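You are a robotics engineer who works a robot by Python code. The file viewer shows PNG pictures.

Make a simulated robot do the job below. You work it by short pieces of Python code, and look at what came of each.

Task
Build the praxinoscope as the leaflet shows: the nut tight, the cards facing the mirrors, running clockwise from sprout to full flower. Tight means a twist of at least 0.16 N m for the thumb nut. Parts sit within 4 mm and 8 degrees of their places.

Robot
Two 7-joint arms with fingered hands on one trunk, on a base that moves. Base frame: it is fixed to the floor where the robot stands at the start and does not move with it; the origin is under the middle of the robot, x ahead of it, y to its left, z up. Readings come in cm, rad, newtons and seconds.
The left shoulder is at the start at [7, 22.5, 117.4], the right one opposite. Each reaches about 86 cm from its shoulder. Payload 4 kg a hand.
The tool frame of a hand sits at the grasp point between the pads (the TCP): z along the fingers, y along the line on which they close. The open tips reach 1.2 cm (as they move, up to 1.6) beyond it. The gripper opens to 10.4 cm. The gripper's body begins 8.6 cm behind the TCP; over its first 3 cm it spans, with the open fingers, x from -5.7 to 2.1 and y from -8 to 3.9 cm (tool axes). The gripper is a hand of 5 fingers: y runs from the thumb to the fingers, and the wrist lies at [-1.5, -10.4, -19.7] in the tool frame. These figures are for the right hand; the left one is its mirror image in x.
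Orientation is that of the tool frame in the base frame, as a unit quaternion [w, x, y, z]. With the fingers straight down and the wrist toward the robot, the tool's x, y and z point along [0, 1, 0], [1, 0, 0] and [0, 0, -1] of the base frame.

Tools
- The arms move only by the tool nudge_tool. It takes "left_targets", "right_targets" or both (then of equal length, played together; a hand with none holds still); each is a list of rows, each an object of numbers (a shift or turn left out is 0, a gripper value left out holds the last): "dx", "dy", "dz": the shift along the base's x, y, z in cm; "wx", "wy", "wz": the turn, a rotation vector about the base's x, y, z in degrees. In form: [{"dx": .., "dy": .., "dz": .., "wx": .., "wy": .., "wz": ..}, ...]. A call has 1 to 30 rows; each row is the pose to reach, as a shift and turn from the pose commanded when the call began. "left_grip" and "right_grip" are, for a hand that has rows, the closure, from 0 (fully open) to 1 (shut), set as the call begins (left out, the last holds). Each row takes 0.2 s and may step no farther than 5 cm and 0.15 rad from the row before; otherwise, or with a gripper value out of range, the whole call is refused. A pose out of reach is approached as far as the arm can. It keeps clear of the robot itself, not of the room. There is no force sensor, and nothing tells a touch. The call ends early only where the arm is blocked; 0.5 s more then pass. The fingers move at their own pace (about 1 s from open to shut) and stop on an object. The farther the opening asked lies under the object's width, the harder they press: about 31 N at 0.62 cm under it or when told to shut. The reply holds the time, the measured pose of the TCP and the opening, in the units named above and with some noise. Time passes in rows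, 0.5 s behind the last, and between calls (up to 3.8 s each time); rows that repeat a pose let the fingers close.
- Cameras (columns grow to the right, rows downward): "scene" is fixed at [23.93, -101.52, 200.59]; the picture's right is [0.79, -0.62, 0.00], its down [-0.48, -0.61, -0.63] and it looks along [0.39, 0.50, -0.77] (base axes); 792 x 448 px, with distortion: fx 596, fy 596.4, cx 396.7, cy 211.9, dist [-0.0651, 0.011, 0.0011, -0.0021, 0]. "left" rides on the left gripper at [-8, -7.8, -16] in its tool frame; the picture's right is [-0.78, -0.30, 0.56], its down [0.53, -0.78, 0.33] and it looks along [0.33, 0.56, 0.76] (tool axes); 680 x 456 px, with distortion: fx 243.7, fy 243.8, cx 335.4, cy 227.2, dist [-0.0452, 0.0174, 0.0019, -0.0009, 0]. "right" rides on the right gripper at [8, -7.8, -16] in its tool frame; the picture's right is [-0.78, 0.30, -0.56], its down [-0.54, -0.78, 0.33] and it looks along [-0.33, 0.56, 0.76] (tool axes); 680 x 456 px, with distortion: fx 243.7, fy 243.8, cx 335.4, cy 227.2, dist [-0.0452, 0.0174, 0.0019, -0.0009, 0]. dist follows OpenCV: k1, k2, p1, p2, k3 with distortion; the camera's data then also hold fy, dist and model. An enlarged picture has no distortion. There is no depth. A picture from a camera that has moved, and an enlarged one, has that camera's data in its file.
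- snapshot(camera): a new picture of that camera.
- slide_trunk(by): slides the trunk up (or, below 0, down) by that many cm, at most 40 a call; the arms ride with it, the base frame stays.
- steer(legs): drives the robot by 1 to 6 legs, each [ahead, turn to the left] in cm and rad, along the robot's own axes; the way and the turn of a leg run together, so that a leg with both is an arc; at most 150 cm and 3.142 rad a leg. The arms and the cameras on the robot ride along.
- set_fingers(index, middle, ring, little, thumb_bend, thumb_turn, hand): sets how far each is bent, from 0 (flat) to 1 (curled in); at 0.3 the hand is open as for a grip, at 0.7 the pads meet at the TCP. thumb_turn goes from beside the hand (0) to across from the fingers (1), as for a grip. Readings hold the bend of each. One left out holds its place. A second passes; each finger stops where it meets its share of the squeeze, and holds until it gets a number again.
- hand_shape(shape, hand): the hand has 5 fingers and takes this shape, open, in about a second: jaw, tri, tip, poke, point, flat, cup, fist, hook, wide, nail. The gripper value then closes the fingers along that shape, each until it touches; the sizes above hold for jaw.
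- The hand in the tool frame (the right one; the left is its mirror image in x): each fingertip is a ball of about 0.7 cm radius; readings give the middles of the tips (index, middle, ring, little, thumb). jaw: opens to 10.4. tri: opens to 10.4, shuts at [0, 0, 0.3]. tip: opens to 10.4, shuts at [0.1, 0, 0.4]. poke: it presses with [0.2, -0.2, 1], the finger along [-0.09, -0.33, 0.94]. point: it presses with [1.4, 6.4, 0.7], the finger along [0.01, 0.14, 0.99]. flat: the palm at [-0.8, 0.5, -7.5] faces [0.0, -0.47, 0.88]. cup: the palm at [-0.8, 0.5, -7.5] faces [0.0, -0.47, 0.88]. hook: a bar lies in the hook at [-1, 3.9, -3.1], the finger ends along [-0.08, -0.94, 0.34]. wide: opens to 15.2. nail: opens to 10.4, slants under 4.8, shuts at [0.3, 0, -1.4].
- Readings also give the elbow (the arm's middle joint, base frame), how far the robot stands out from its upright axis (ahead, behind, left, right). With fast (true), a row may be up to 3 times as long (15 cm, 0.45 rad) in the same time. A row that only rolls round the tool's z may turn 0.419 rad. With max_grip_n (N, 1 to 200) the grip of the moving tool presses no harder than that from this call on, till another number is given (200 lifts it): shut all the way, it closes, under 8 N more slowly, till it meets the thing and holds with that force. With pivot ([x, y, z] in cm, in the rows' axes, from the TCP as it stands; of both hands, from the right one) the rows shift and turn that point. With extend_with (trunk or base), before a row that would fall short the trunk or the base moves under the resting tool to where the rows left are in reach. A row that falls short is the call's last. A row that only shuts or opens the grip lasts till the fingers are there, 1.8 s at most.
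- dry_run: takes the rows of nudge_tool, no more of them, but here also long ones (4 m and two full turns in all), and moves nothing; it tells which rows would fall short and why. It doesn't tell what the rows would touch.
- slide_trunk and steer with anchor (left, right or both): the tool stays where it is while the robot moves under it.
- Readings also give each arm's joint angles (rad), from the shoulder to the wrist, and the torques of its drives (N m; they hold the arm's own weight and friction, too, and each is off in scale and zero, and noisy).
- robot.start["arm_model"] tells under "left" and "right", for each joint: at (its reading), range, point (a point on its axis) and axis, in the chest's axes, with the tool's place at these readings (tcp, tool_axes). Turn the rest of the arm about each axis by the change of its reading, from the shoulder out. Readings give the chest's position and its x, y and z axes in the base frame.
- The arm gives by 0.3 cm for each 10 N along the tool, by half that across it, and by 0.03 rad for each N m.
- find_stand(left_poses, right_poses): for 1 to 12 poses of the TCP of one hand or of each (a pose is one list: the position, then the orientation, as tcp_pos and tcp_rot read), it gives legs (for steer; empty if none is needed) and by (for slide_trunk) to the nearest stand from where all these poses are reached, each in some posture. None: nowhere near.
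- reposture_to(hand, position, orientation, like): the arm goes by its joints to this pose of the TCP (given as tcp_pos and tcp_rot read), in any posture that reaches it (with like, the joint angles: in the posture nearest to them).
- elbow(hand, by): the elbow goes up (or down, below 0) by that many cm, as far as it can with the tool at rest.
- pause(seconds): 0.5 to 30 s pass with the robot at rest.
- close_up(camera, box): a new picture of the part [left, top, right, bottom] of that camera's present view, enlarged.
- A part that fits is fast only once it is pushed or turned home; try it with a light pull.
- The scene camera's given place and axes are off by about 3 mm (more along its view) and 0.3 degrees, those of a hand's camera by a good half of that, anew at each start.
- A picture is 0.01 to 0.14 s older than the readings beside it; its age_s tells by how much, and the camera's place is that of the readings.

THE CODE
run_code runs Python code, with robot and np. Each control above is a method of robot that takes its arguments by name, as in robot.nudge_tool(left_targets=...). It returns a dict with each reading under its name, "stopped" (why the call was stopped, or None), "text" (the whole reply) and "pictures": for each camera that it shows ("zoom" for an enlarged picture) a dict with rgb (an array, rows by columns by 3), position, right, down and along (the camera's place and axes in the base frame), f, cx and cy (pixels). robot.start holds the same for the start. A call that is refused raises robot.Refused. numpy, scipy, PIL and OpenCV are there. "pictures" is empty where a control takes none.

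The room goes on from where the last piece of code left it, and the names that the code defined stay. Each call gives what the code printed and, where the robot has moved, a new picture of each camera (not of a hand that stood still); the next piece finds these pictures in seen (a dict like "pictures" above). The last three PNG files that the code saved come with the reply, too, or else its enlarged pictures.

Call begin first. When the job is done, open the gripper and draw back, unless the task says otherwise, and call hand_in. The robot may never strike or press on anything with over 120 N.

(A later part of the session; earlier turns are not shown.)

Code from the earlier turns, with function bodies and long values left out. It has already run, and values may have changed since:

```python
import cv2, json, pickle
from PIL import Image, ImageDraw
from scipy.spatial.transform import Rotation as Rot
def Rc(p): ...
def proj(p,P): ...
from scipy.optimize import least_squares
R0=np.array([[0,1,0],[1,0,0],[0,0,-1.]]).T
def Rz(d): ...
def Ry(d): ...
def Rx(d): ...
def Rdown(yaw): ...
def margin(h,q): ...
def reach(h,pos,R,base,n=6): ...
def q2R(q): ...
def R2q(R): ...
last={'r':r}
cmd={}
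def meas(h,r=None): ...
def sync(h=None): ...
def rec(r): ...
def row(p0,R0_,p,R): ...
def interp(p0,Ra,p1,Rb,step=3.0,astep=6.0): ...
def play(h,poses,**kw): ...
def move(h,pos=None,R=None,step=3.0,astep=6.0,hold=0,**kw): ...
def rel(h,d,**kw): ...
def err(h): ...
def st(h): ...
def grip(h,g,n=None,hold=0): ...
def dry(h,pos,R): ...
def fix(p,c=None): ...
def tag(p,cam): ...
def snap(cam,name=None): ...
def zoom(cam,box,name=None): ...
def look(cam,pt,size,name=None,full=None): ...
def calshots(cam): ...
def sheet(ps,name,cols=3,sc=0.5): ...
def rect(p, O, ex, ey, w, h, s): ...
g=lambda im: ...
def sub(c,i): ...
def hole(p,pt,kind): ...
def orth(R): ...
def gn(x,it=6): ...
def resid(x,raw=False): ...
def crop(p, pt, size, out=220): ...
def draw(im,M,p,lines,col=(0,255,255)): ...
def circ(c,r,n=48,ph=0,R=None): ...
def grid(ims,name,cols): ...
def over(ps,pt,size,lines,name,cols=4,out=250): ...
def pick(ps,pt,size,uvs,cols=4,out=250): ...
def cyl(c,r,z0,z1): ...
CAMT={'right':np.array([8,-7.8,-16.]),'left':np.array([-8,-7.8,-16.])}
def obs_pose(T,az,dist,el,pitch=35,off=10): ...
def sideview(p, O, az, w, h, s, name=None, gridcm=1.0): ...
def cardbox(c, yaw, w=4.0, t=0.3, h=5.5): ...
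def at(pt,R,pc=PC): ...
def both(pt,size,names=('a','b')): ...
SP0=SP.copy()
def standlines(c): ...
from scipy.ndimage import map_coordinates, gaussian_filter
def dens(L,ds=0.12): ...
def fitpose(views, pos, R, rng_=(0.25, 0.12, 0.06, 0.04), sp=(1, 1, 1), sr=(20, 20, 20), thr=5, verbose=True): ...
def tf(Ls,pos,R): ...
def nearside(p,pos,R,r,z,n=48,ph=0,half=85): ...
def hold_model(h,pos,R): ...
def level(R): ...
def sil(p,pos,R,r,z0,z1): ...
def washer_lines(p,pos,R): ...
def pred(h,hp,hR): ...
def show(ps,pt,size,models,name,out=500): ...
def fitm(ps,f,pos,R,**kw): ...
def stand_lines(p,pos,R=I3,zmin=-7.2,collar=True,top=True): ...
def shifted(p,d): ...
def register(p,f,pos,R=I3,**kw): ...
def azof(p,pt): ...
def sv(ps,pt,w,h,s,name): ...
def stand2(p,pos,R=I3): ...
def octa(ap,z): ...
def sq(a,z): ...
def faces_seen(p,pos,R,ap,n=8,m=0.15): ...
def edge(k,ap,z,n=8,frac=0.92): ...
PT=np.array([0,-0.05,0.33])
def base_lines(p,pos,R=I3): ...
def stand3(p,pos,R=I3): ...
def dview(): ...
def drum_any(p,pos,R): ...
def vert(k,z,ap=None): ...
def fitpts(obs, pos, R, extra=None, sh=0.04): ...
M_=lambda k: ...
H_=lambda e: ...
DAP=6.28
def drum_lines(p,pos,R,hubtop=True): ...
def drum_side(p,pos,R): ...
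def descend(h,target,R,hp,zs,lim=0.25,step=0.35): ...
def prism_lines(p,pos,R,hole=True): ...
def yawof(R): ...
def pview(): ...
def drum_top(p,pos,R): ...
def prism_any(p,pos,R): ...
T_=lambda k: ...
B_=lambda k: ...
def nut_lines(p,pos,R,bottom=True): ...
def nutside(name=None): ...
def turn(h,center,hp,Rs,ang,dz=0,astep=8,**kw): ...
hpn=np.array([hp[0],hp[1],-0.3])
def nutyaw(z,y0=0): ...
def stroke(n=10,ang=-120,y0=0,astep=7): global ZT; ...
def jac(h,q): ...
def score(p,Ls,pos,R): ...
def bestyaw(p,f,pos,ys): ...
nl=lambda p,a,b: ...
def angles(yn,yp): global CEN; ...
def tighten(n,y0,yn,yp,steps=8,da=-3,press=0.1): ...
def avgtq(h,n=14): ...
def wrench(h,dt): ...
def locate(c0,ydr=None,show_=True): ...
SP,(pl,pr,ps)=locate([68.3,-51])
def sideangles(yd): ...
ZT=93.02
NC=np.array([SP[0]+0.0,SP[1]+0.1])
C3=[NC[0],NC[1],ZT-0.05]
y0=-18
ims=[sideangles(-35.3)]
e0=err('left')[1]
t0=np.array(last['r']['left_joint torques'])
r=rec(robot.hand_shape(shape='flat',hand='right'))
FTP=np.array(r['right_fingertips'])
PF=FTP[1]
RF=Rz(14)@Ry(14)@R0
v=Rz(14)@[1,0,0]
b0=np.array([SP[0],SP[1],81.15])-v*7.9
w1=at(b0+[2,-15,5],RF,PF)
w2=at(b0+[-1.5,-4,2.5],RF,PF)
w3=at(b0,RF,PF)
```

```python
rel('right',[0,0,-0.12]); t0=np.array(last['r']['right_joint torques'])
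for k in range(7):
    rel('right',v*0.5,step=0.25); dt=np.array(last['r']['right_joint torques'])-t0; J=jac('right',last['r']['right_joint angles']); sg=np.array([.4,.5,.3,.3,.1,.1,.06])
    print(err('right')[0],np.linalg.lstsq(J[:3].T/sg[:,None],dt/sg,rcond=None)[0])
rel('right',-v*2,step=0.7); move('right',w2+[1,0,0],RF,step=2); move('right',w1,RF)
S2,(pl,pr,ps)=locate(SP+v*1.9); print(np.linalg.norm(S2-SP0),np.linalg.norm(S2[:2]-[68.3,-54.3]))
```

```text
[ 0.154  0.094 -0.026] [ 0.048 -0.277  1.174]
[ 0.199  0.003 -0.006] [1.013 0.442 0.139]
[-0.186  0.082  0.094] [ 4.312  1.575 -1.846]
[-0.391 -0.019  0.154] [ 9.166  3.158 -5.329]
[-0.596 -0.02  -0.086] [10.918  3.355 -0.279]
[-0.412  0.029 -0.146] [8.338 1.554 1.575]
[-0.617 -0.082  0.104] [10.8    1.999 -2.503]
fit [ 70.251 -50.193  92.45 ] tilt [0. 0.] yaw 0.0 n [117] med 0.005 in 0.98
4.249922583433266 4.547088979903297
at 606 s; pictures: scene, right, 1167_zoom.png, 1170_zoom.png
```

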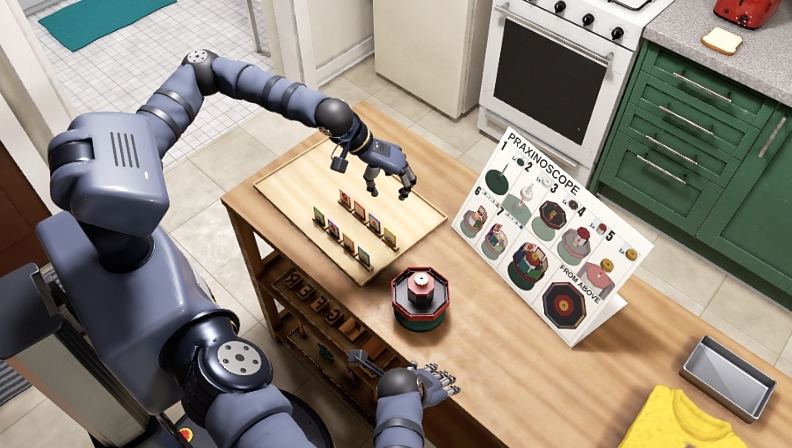

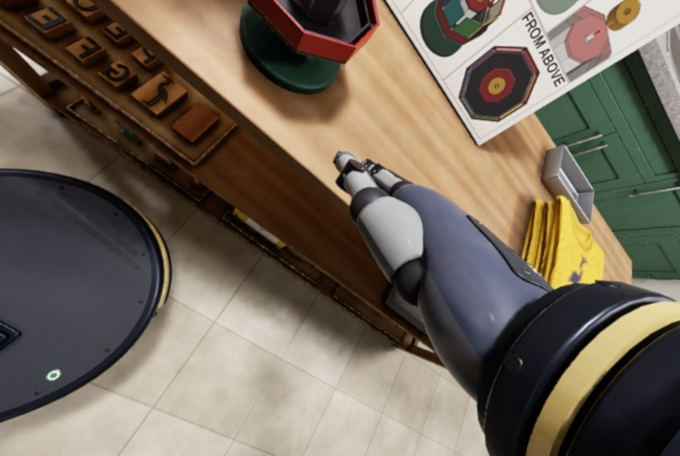

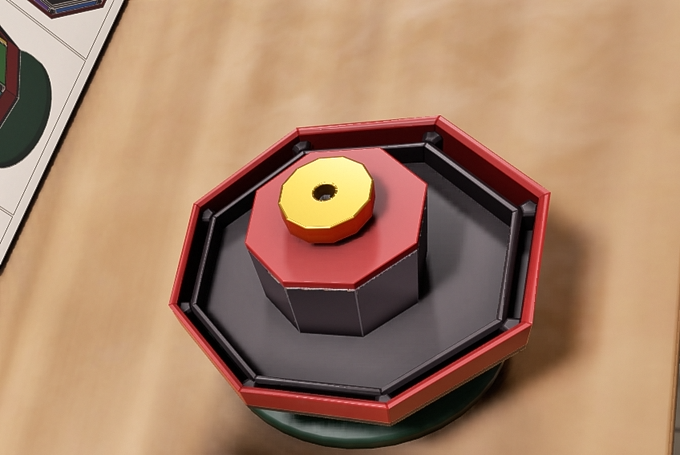

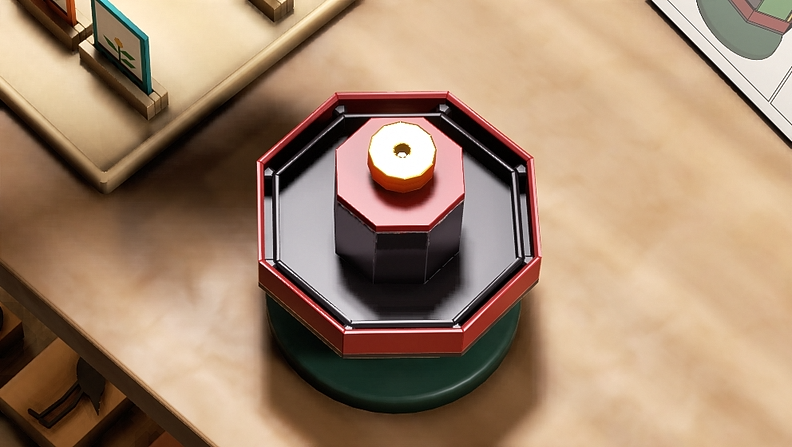

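```python
SP=S2.copy(); DC=np.array([SP[0],SP[1],88.08])
rel('right',[4,-3,10]); rec(robot.hand_shape(shape='poke',hand='right'))
OBS_C=obs_pose([SP[0]+5.7,SP[1],89],-88,22,22,off=6); print(OBS_C[0],dry('right',*OBS_C)[:150])
move('right',[72,-72,98],Rz(50)@Ry(-20)@R0)
c,yd=fitm([ps],drum_top,DC,Rz(-36.5),sp=(.2,.2,.03),sr=(.3,.3,3),rng_=(0.25,0.12,0.08,0.05)); yd=yawof(yd)
az=yd+225; sl=DC+5.7*Rz(az)@[1,0,0]
Rv=Rdown(-45); move('left',sl+[0,0,25]-Rv@CAMT['left'],Rv,hold=1); st('left')
pl=look('left',sl,7,'a'); print(pl['position']-sl)
pw=look('left',DC,17); c,Rd=fitm([pw],drum_top,DC,Rz(yd),sp=(.2,.2,.03),sr=(.3,.3,3),rng_=(0.25,0.12,0.08,0.05))
Ra=Rz(yawof(Rd)+225)
im=rect(pl,c+Ra@[7,3,-0.7],Ra@[0,-1,0],Ra@[-1,0,0],6,3,160).copy()
for k in range(31): cv2.line(im,(470,k*16),(480 if k%5 else 495,k*16),(0,255,255),1)
Image.fromarray(im).save('b.png')
```

```text
[ 85.729 -55.608  88.609] right hand would fall short: row 5 (row 5: the arm is stretched; short by 1.5 cm and 0.07 rad; the last pose is in reach with the trunk moved by -10.0
fit [ 70.166 -50.217  88.042] tilt [0.925 0.122] yaw -36.4 n [341] med 0.010 in 0.79
left pos [ 75.81 -50.8   97.47] err [0.022 0.104 0.39 ] [-0.219  0.529  0.028] w 4.25 q [ 1.56  0.1  -1.66  1.36  1.24 -0.91  0.6 ] elb [57.87, -13.78, 120.02]
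[ 0.227  0.141 25.265]
fit [ 70.233 -50.219  88.019] tilt [ 0.666 -0.25 ] yaw -36.6 n [222] med 0.012 in 0.59
at 612 s; pictures: scene, right, left, a.png, b.png
```

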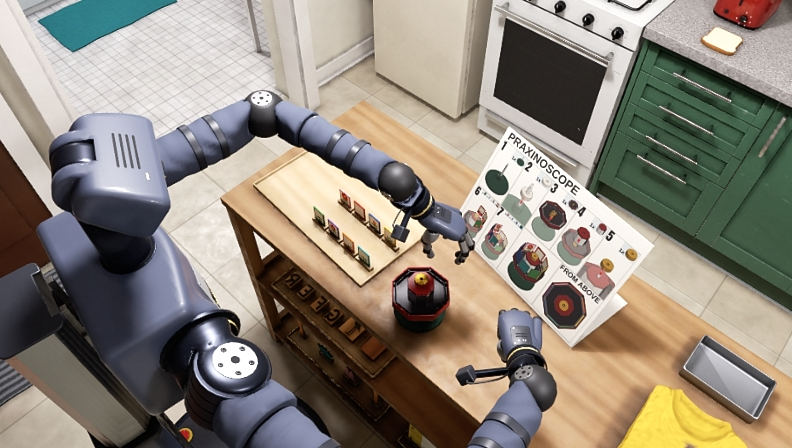

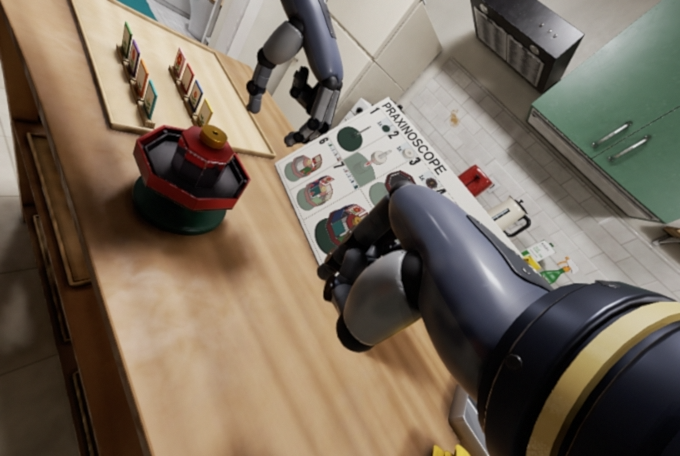

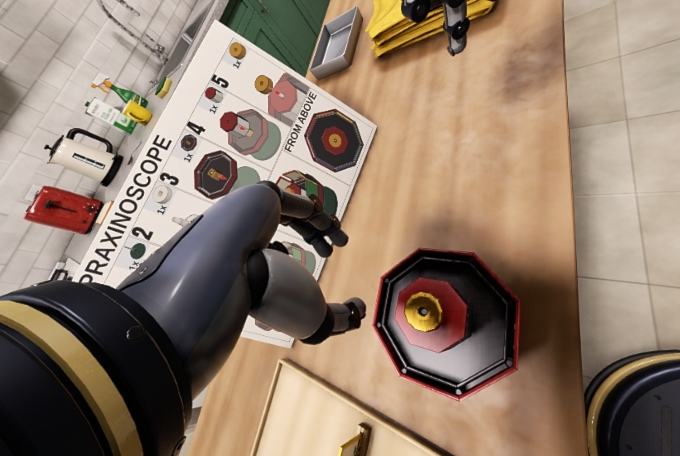

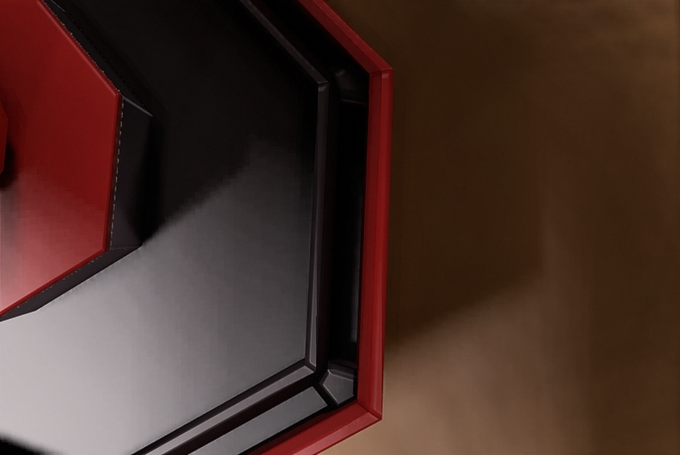

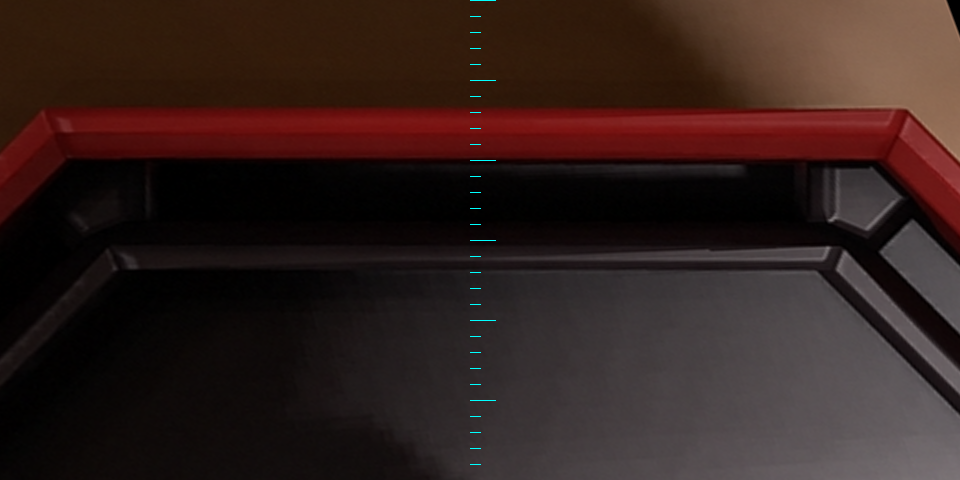

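```python
PHI=-20.0
def drumfit(yd,cams=('scene',),c=None,v=True):
    out=[]
    for cam in cams:
        p=look(cam,DC,18); y=bestyaw(p,drum_top,DC,yd+np.arange(-12,12.1,1.0))
        out.append(fitm([p],drum_top,DC,Rz(y),sp=(.2,.2,.03),sr=(.3,.3,3),rng_=(0.25,0.12,0.08,0.05),verbose=v))
    return out
y0=-36.5; C3=[SP[0],SP[1]+0.08,90.2]
move('left',at([SP[0],SP[1],98],Rdown(y0),PT),Rdown(y0),left_grip=0.32,max_grip_n=6); move('left',at(C3,Rdown(y0),PT),Rdown(y0),step=1.5,hold=1)
grip('left',0.52,6,hold=3); st('left')
turn('left',C3,PT,Rdown(y0),PHI-y0,0,astep=3); st('left')
grip('left',0.32); rel('left',[0,0,9],step=1.5)
move('left',[70,-28,98],Rdown(5),hold=1)
o=drumfit(PHI); 
CARD={}
ux=np.array([-0.0976,0.9952,0])
for n,k in zip(['pink','red','blue','yellow'],[2,1,0,-1]): CARD[n]=np.array([75.03,-26.42,86.3])+ux*5.62*k
for n,k in zip(['green','purple','orange','teal'],[2,1,0,-1]): CARD[n]=np.array([66.61,-27.3,86.3])+ux*5.62*k
move('left',[68,-21,93],Rz(5)@Ry(-20)@R0,hold=1)
f=snap('left'); ims=[]
for n in ['red','orange','yellow','green','teal','blue','purple','pink']:
    p=look('left',CARD[n]-[0,0,2.5],8,full=f); R=Rz(5.6)
    ims.append(rect(p,CARD[n]+R@[-0.15,2.5,0.5],R@[0,-1,0],[0,0,-1],5,6.5,50))
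grid(ims,'a',4)
```

```text
left pos [ 70.27 -50.22  90.77] err [-0.021 -0.077  0.24 ] [-0.309  0.358 -0.114] w 5.2 q [ 1.46  0.13 -1.76  1.59  0.89 -0.97  1.06] elb [57.71, -12.74, 117.04]
left pos [ 70.28 -50.27  90.77] err [-0.018 -0.14   0.24 ] [-0.544  0.178 -0.11 ] w 5.15 q [ 1.44  0.07 -1.75  1.59  0.8  -1.18  1.37] elb [57.35, -14.68, 116.4]
fit [ 70.224 -50.251  88.038] tilt [ 0.195 -0.007] yaw -22.6 n [308] med 0.018 in 0.60
at 625 s; pictures: scene, left, a.png
```

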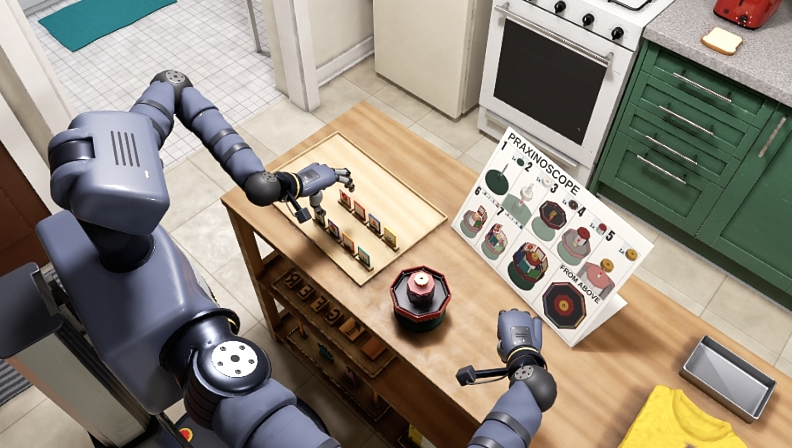

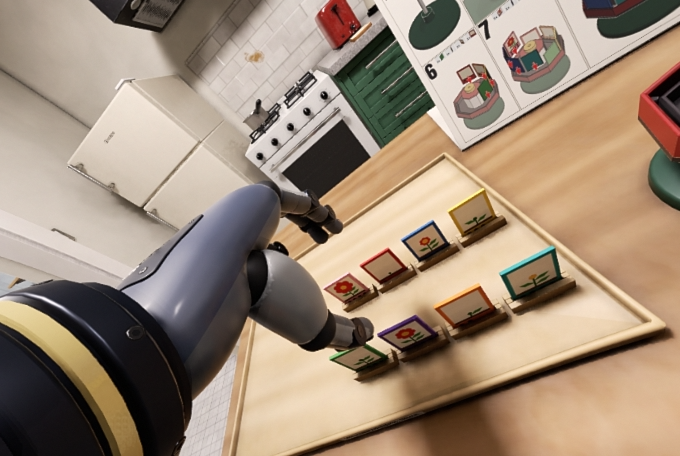

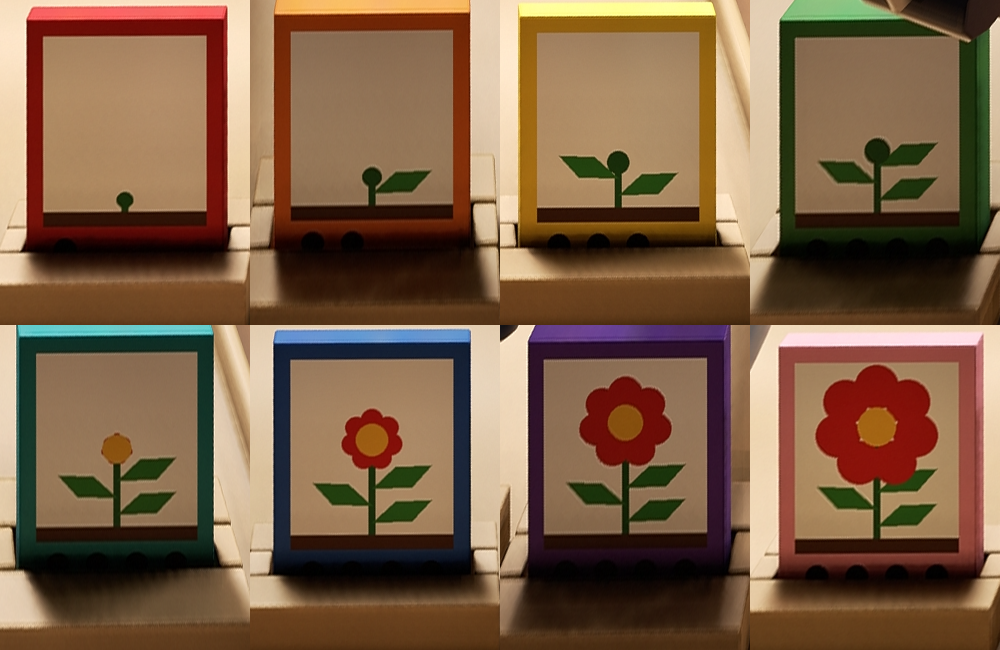

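```python
CW,CT,CH=3.92,0.3,5.5
def card_lines(p,pos,R,zmin=None,bottom=True):
    v=R.T@(p['position']-pos); h=np.array([CT/2,CW/2,CH/2]); c=np.array([0,0,-CH/2]); L=[]
    def vis(ax,s):
        w=v-c; w=w.copy(); w[ax]-=s*h[ax]; return s*w[ax]/np.linalg.norm(w)>0.02
    for ax in range(3):
        a,b=[i for i in range(3) if i!=ax]
        for sa in (1,-1):
            for sb in (1,-1):
                if ax==0 and not(abs(v[0])<0.25*np.linalg.norm(v)): continue
                if vis(a,sa)!=vis(b,sb) or (vis(a,sa) and abs(v[0])<0.25*np.linalg.norm(v) and ax==0):
                    P0=c.copy(); P0[a]+=sa*h[a]; P0[b]+=sb*h[b]; P1=P0.copy(); P0[ax]-=h[ax]*0.95; P1[ax]+=h[ax]*0.95
                    if zmin is not None:
                        if P1[2]<zmin: continue
                        P0[2]=max(P0[2],zmin)
                    L.append(np.array([P0,P1]))
    if v[0]<-0.2*np.linalg.norm(v):
        x=-CT/2; L+=[np.array([[x,1.64,-3.75],[x,1.64,-0.32],[x,-1.64,-0.32],[x,-1.64,-3.75]]),np.array([[x,1.6,-3.81],[x,-1.6,-3.81]])]
    return L
card_rack=lambda p,a,b:card_lines(p,a,b,-4.0)
PHI=-22.6
def slotc(phi): return DC+5.8*Rz(phi)@[1,0,0]
OBS_C=obs_pose(slotc(PHI)+[0,0,1.5],PHI-90+1,21,18,off=14); print(OBS_C[0],dry('right',*OBS_C)[:150])
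move('right',OBS_C[0]+[0,-3,4],OBS_C[1]); move('right',*OBS_C,step=1.5); st('right')
RC=Rdown(5.6); PCD=np.array([0,-0.05,0.33])
def approach(n):
    c=CARD[n]
    move('left',at(c+[0,0,6],RC,PCD),RC,left_grip=0.78,max_grip_n=8); move('left',at(c+[0,0,1.6],RC,PCD),RC,step=1.5,hold=1)
    pl=look('left',c-[0,0,2],8); a,b=fitm([pl],card_rack,c,Rz(5.6),sp=(.2,.2,.02),sr=(.7,.1,1),rng_=(0.3,0.2,0.1,0.05))
    return a,b,pl
a,b,pl=approach('red'); print(a-CARD['red']); st('left'); show([pl],a-[0,0,1.5],8,[(card_rack,a,b)],'a',600)
```

```text
[ 83.82  -62.991  87.437] every row is in reach
right fingertips at the last pose, as now bent (base frame): [[83.9, -62.7, 87.2], [82.9, -66.0, 91.0], [83.8, -67.5, 91.5], [84
right pos [ 84.05 -63.13  87.39] err [ 0.23  -0.139 -0.047] [ 0.192 -0.012  0.207] w 0.03 q [ 0.78  0.82 -0.93  1.08  2.46 -0.77 -1.57] elb [43.57, -83.1, 104.93]
fit [ 74.48  -20.762  86.304] tilt [0.046 0.153] yaw 5.8 n [143] med 0.003 in 0.98
[-0.001  0.065  0.004]
left pos [ 74.44 -20.88  88.52] err [-0.091 -0.058  0.29 ] [-0.316 -0.178 -0.41 ] w 2.53 q [ 1.45  0.74 -1.83  1.87  0.7  -1.13  1.49] elb [49.95, 5.48, 117.92]
at 630 s; pictures: scene, right, left, a.png
```

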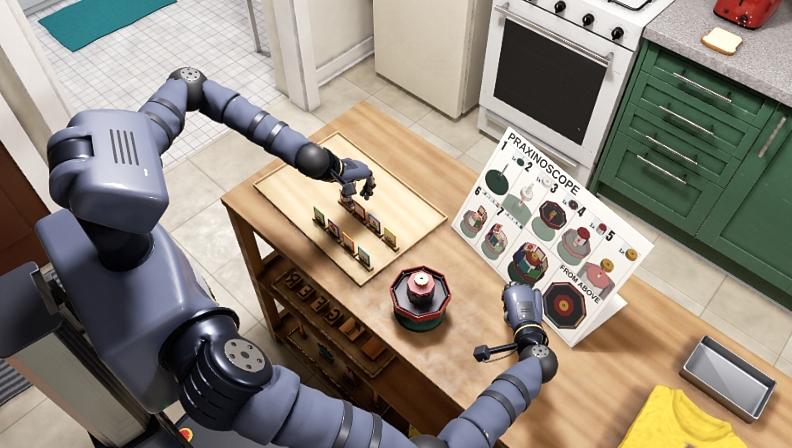

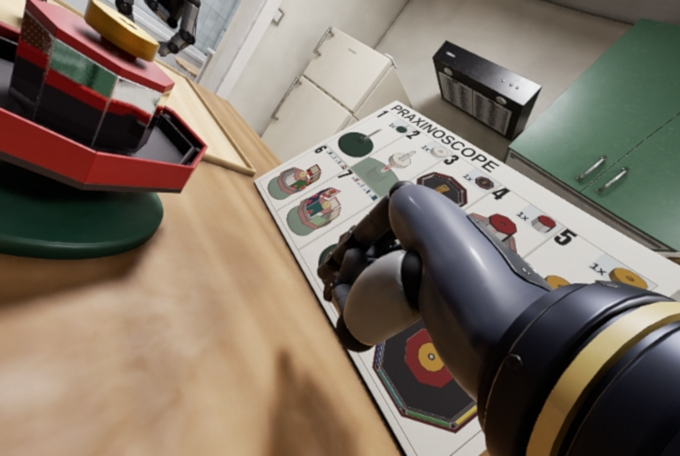

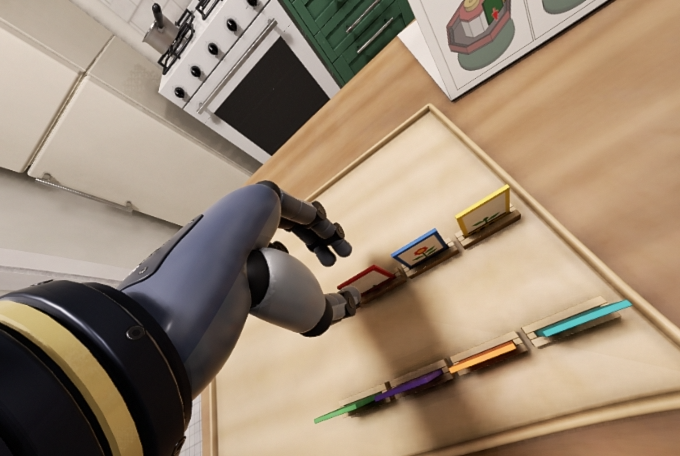

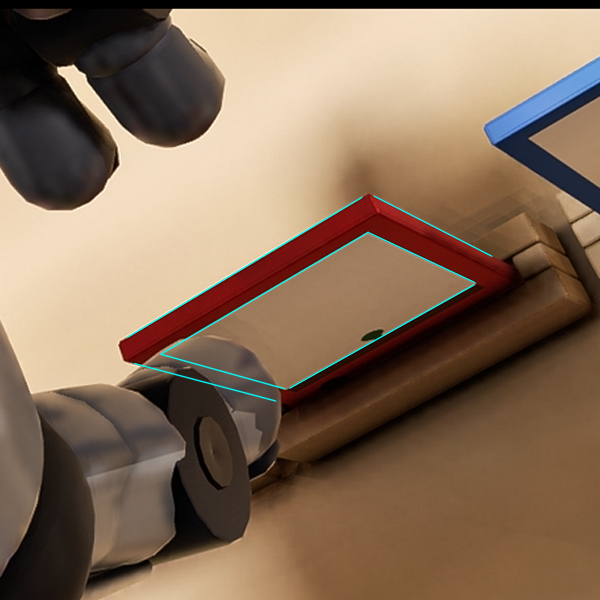

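```python
def pickcard(n,a):
    c=np.array([a[0],a[1],86.3])
    move('left',at(c+[0,0.03,-1.15],RC,PCD),RC,step=1.0,hold=1)
    grip('left',1.0,8,hold=3); r=last['r']; print('w',r['left_grip_width'],[r['left_fingertips'][i] for i in (0,1,4)],np.round(r['left_joint torques'],1))
    hp,hR=hold_model('left',c,Rz(5.6))
    rel('left',[0,0,2.0],step=0.4,hold=1); r=last['r']; print('w',r['left_grip_width'],[r['left_fingertips'][i] for i in (0,1,4)],np.round(r['left_joint torques'],1))
    a0,b0=pred('left',hp,hR); pl=look('left',a0-[0,0,2.5],9); a,b=fitm([pl],card_lines,a0,b0,sp=(.2,.2,.05),sr=(3,5,3),rng_=(0.3,0.2,0.1,0.05))
    return hold_model('left',a,b),pl,a,b
(hp,hR),pl,a,b=pickcard('red',a)
ps=look('scene',a-[0,0,2.5],9); show([pl,ps],a-[0,0,2.5],9,[(card_lines,a,b)],'a',550)
OBS_C=obs_pose(slotc(PHI)+[0,0,1.5],PHI-90+1,22,18,pitch=44,off=6); print(OBS_C[0],dry('right',*OBS_C)[:150])
```

```text
w 0.0 [[-0.92, 0.46, 0.41], [0.8, 0.36, 0.43], [-0.07, -0.98, 0.32]] [14.8  0.3  6.8  1.6 -0.6  0.1 -0.1]
w 0.0 [[-0.92, 0.46, 0.41], [0.92, 0.46, 0.36], [-0.07, -0.98, 0.32]] [15.8  0.   6.8  1.1 -0.8  0.  -0.1]
fit [ 74.352 -20.886  88.276] tilt [1.418 2.143] yaw 5.0 n [173] med 0.004 in 0.90
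[ 82.742 -60.76   90.287] every row is in reach
right fingertips at the last pose, as now bent (base frame): [[82.8, -60.4, 90.1], [82.0, -64.3, 93.3], [83.1, -65.7, 93.7], [83
at 635 s; pictures: scene, left, a.png
```

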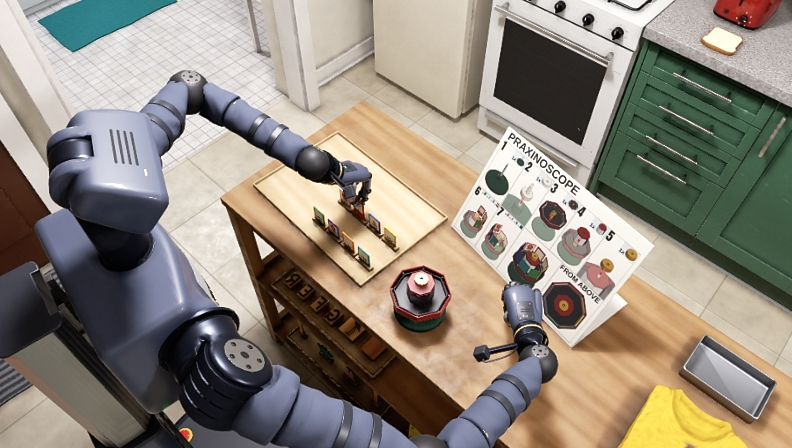

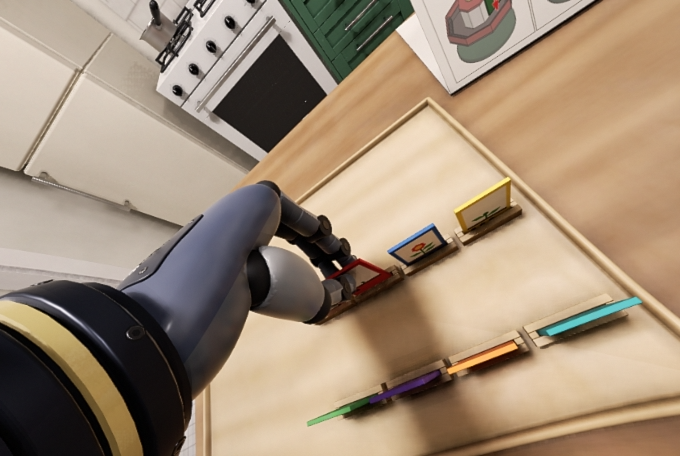

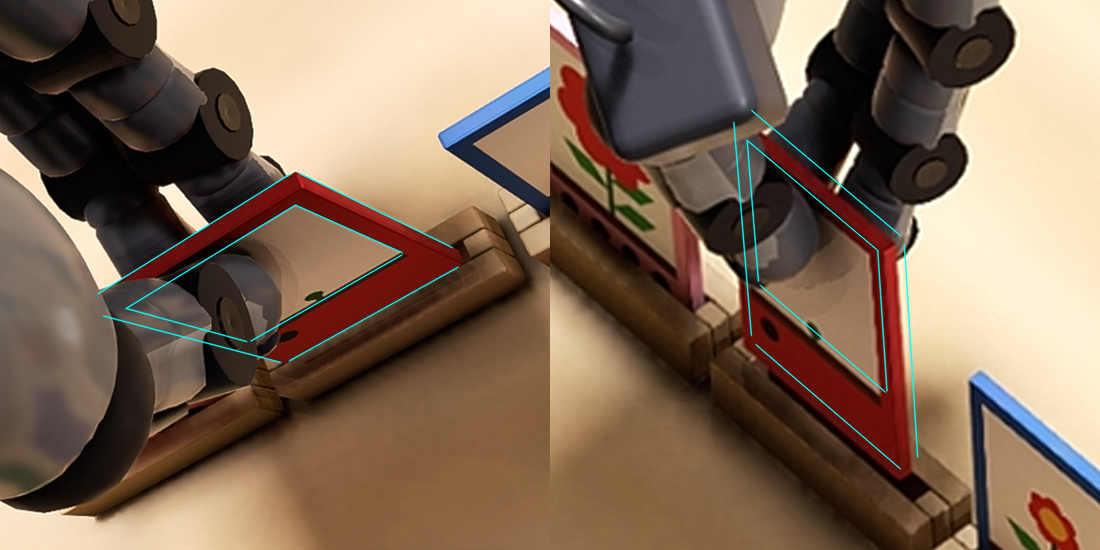

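```python
move('right',*OBS_C,step=1.5); st('right')
def carry(phi,hp,hR,zb=89.3):
    R=Rz(phi)@hR.T; s=slotc(phi)
    rel('left',[0,0,7],step=1.5); move('left',at([s[0]+1,s[1]+10,100.3],R,hp),R,step=2.5,astep=4); move('left',at([s[0],s[1],100.3],R,hp),R,step=2.5)
    move('left',at([s[0],s[1],zb+CH],R,hp),R,step=1.2,hold=1)
hR=Rz(0)@hold_model('left',a,Rz(5.3))[1]
carry(PHI,hp,hR); st('left')
def cview(phi,zc):
    s=slotc(phi); t=np.array([s[0],s[1],zc])
    fl=snap('left'); fr=snap('right')
    return look('left',t,9.5,full=fl),look('right',t,10,full=fr),look('left',DC+[0,0,1],18,full=fl),look('right',DC+2.5*Rz(phi)@[1,0,0],14,full=fr)
pl,pr,wl,wr=cview(PHI,90.5)
a0,b0=pred('left',hp,hR)
show([pl,pr],slotc(PHI)+[0,0,2.5],10,[(card_lines,a0,b0),(drum_top,DC,Rz(PHI))],'a',600)
grid([np.asarray(wl['rgb']),np.asarray(wr['rgb'])],'b',2)
```

```text
right pos [ 83.05 -60.72  90.21] err [ 0.308  0.04  -0.077] [-0.124 -0.047 -0.003] w 0.03 q [ 0.73  0.74 -0.75  1.02  2.48 -0.98 -1.67] elb [44.21, -81.31, 103.12]
left pos [ 75.82 -52.58  94.12] err [-0.018 -0.216  0.116] [-0.191  0.285 -0.288] w 0.02 q [ 1.51 -0.03 -1.74  1.32  0.96 -1.06  1.15] elb [57.95, -17.91, 119.39]
at 643 s; pictures: scene, right, left, a.png, b.png
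```

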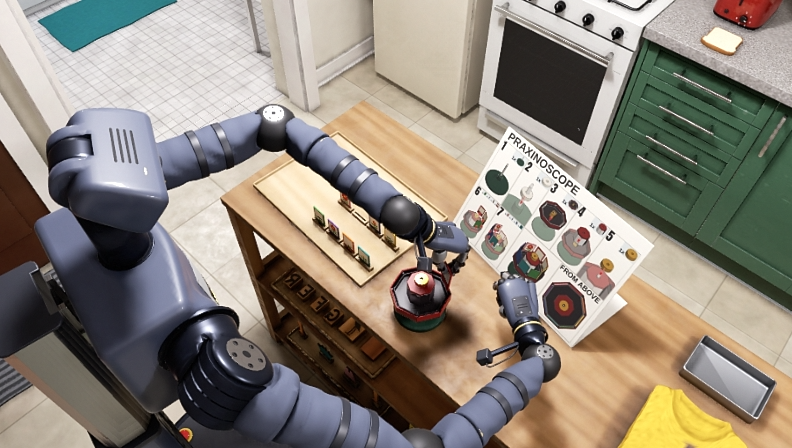

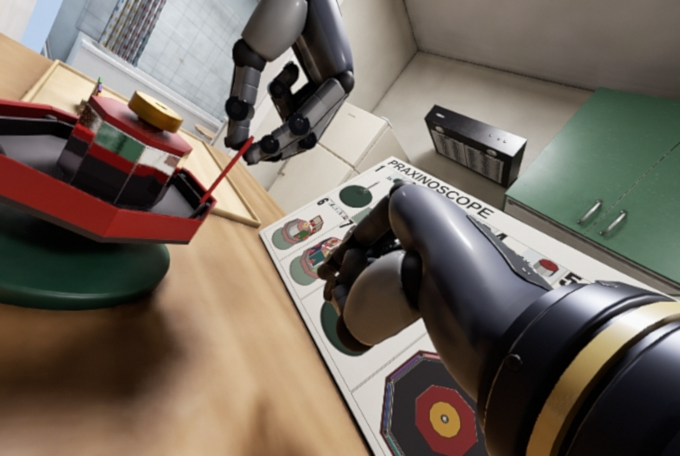

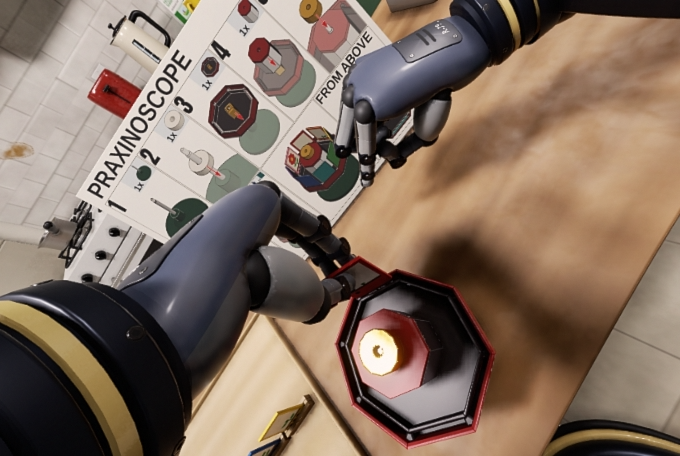

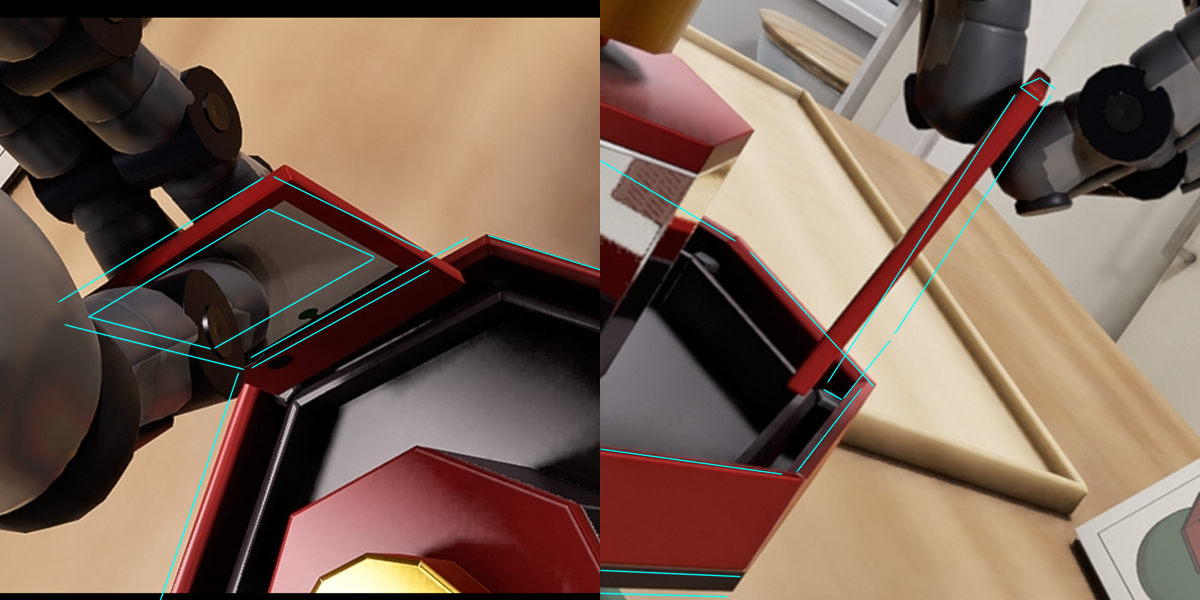

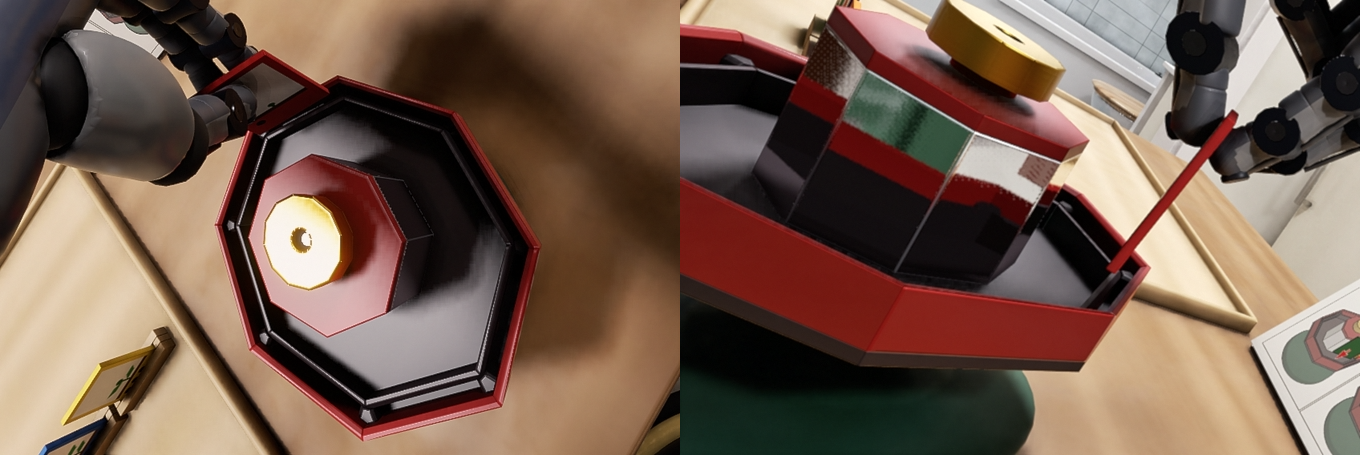

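```python
def redness(p):
    if 'red' not in p:
        f=np.asarray(p['rgb']).astype(float); p['red']=gaussian_filter((f[...,0]-f[...,1])/(f[...,0]+f[...,1]+25),1.0)
    return p['red']
def drum_signed(p,pos,R):
    # points, tangents and the direction (model frame) in which the red lies
    fs=faces_seen(p,pos,R,DAP); f0=faces_seen(p,pos,R,DAP,m=0); X=[];T=[];N=[]
    def add(L,n):
        x,t=dens(L,0.2); X.append(x);T.append(t);N.append(np.tile(n,(len(x),1)))
    v=R.T@(p['position']-pos)
    for k in range(8):
        nn=Rz(45*k)@[1,0,0]; w=v-nn*DAP; el=np.arctan2(w[2],abs(w@nn))
        if k not in f0: add(edge(k,6.3,-0.1) if el>0.8 else edge(k,6.19,0.02),-nn)
        else: add(edge(k,6.0,-0.12) if el>0.8 else edge(k,6.16,0.02),nn)
        if k in fs and w@nn/np.linalg.norm(w)>0.45: add(edge(k,6.3,-1.76),np.array([0,0,1.]))
    return np.vstack(X),np.vstack(T),np.vstack(N)
def normals(p,pos,R,X,T,N=None):
    Xw=pos+X@R.T; uv=proj(p,Xw); t=proj(p,Xw+0.01*T@R.T)-uv; t/=np.linalg.norm(t,axis=1)[:,None]; n=np.c_[-t[:,1],t[:,0]]
    if N is not None: n*=np.sign(((proj(p,Xw+0.01*N@R.T)-uv)*n).sum(1))[:,None]
    return uv,n
def samp(F,G): return map_coordinates(F,[G[...,1],G[...,0]],order=1,mode='nearest')
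def drumreg(p,phi,span=3,pos=None,sh=0.4):
    pos=DC.copy() if pos is None else pos; F=redness(p); sc=p['f']/((pos-p['position'])@p['along']); best=(-1e9,)
    g_=np.arange(-sh,sh+.01,0.05); S=np.array([(a,b) for a in g_ for b in g_])
    for y in phi+np.arange(-span,span+.1,1.0):
        X,T,N=drum_signed(p,pos,Rz(y)); uv,n=normals(p,pos,Rz(y),X,T,N); G=uv[None]+S[:,None]*sc; d=0.06*sc
        s=np.clip(samp(F,G+d*n)-samp(F,G-d*n),-0.1,0.25).mean(1); i=s.argmax()
        if s[i]>best[0]: best=(s[i],y,S[i])
    R=Rz(best[1]); d0=best[2][0]*p['right']+best[2][1]*p['down']; pos0=pos.copy(); pos=pos+d0
    for rg in (0.12,0.08,0.06):
        X,T,N=drum_signed(p,pos,R); uv,n=normals(p,pos,R,X,T,N); s_=np.arange(-rg*sc-1,rg*sc+1.01,0.5)
        I=samp(F,uv[:,None]+s_[None,:,None]*n[:,None]); gr=I[:,2:]-I[:,:-2]; j=gr.argmax(1); ok=(gr.max(1)>0.02)&(j>0)&(j<gr.shape[1]-1)
        m=(uv+s_[1:-1][j][:,None]*n)[ok]; Xo=X[ok]; no=n[ok]
        def f(x):
            Rn=Rot.from_rotvec(np.radians(x[3:])).as_matrix()@R; pn=pos+x[:3]
            e=((proj(p,pn+Xo@Rn.T)-m)*no).sum(1)/sc/0.02
            return np.r_[e/(1+e**2)**.25/2,(pn-pos0)/0.1,np.degrees(Rn[:2,2])/0.15]
        x=least_squares(f,np.zeros(6),diff_step=1e-3,x_scale=[.1,.1,.1,1,1,1]).x; pos=pos+x[:3]; R=Rot.from_rotvec(np.radians(x[3:])).as_matrix()@R
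    print('drum',p['cam'],'yaw %.1f'%yawof(R),'d',pos-pos0,'tilt',np.round(np.degrees(R[:2,2]),1),'score %.3f'%best[0],'n',ok.sum())
    return pos,R
def gradim(p):
    if 'gs' not in p: p['gs']=gaussian_filter(np.sqrt(np.asarray(p['rgb']).astype(float))*16,(1.2,1.2,0))
    return p['gs']
def cardsearch(p,pos,R,f=card_lines,tilts=np.arange(-9,9.1,1.0),sh=0.4,rolls=(0,)):
    im=gradim(p); sc=p['f']/((pos-p['position'])@p['along']); best=(-1,)
    g_=np.arange(-sh,sh+.01,0.04); S=np.array([(a,b) for a in g_ for b in g_]); piv=np.array([0,0,-1.0])
    for ro in rolls:
      for t in tilts:
        Rn=R@Ry(t)@Rx(ro); pn=pos+R@piv-Rn@piv; XT=[dens(L,0.2) for L in f(p,pn,Rn)]; X=np.vstack([a for a,b in XT]); T=np.vstack([b for a,b in XT])
        uv,n=normals(p,pn,Rn,X,T); G=uv[None]+S[:,None]*sc; d=0.035*sc
        s=np.minimum(np.sqrt(sum((samp(im[...,c],G+d*n)-samp(im[...,c],G-d*n))**2 for c in range(3))),45).mean(1); i=s.argmax()
        if s[i]>best[0]: best=(s[i],t,S[i],pn,Rn)
    print('card',p['cam'],'tilt',best[1],'shift',best[2],'score %.1f'%best[0])
    return best[3]+best[2][0]*p['right']+best[2][1]*p['down'],best[4]
dl=drumreg(wl,PHI); dr=drumreg(wr,PHI); ds_=drumreg(look('scene',DC,18),PHI)
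ql=shifted(pl,dl[0]-DC); qr=shifted(pr,dr[0]-DC)
ar,br=cardsearch(qr,a0,b0); al,bl=cardsearch(ql,a0,br,tilts=[-1,0,1],rolls=(-2,0,2),sh=0.5)
print(ar,al)
def dsl(p,pos,R):
    X,T,N=drum_signed(p,pos,R); return [np.array([x-0.08*t,x+0.08*t]) for x,t in zip(X,T)]
grid([draw(*crop(p,slotc(PHI)+[0,0,2.5],10,600),p,tf(card_lines(p,a,b),a,b)+tf(dsl(p,DC,d[1]),DC,d[1])) for p,a,b,d in [(ql,al,bl,dl),(qr,ar,br,dr)]],'a',2)
```

```text
drum left yaw -22.7 d [ 0.018 -0.042 -0.272] tilt [0.1 0.1] score 0.162 n 138
drum right yaw -22.6 d [-0.176  0.006  0.085] tilt [-0.1 -0.1] score 0.132 n 112
drum scene yaw -23.0 d [ 0.098  0.067 -0.117] tilt [0.  0.3] score 0.174 n 158
card right tilt 5.0 shift [ 0.12 -0.  ] score 40.6
card left tilt 1 shift [ 0.14 -0.1 ] score 32.4
[ 75.759 -52.516  94.869] [ 75.606 -52.56   94.754]
at 643 s; pictures: a.png
```

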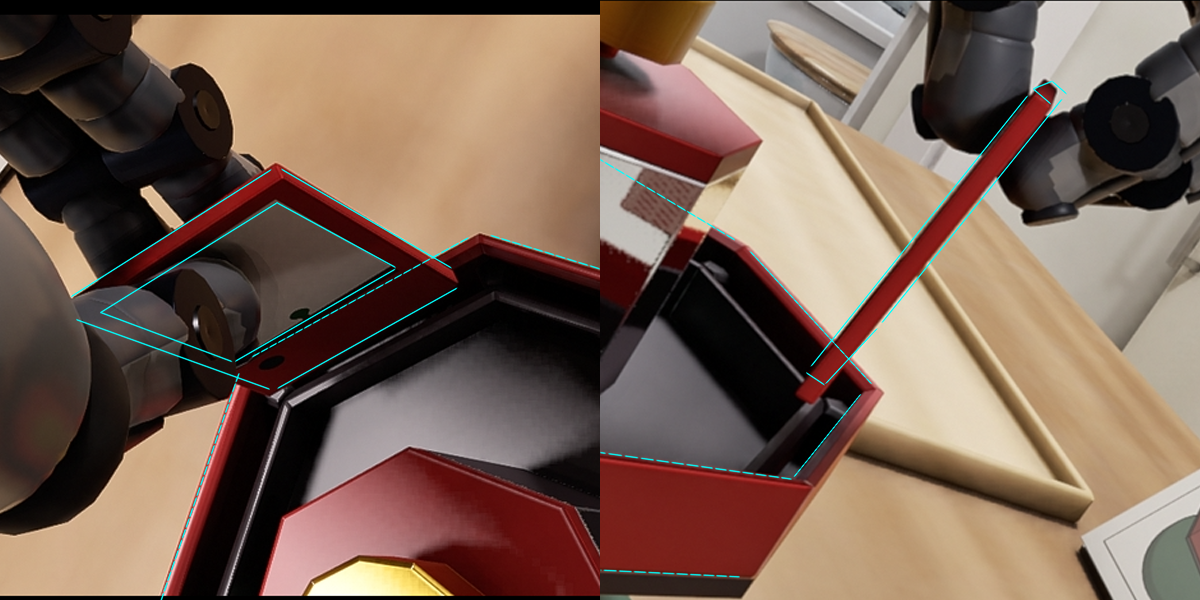

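```python
for CH in [5.5,5.6,5.7,5.8]:
    a,b=fitm((ql,qr),card_lines,(al+ar)/2,br,sp=(.3,.3,.3),sr=(3,3,3),rng_=(0.25,0.15,0.08,0.05))
    print(CH,Rz(-PHI)@(a-slotc(PHI)),Rz(-PHI)@(a+b@[0,0,-CH]-slotc(PHI)))
CH=5.6
a,b=fitm((ql,qr),card_lines,(al+ar)/2,br,sp=(.3,.3,.3),sr=(3,3,3),rng_=(0.25,0.15,0.08,0.05))
show([ql,qr],a-[0,0,2.8],8,[(card_lines,a,b)],'a',650)
Image.fromarray(rect(qr,a+b@[-1.5,-CW/2,0.6],b@[1,0,0],b@[0,0,-1],3,7,100)).save('b.png')
```

```text
fit [ 75.692 -52.551  94.662] tilt [ 4.315 -1.493] yaw -21.2 n [115, 114] med 0.007 in 0.92
5.5 [ 0.13  -0.086  6.582] [-0.308 -0.113  1.1  ]
fit [ 75.687 -52.547  94.668] tilt [ 4.249 -1.476] yaw -21.0 n [124, 109] med 0.007 in 0.93
5.6 [ 0.124 -0.085  6.588] [-0.315 -0.111  1.005]
fit [ 75.688 -52.549  94.666] tilt [ 4.254 -1.478] yaw -21.1 n [124, 107] med 0.007 in 0.87
5.7 [ 0.124 -0.086  6.586] [-0.323 -0.113  0.904]
fit [ 75.691 -52.547  94.656] tilt [ 4.283 -1.439] yaw -21.1 n [137, 114] med 0.008 in 0.88
5.8 [ 0.127 -0.083  6.576] [-0.33  -0.115  0.794]
fit [ 75.687 -52.547  94.668] tilt [ 4.249 -1.476] yaw -21.0 n [124, 109] med 0.007 in 0.93
at 643 s; pictures: a.png, b.png
```

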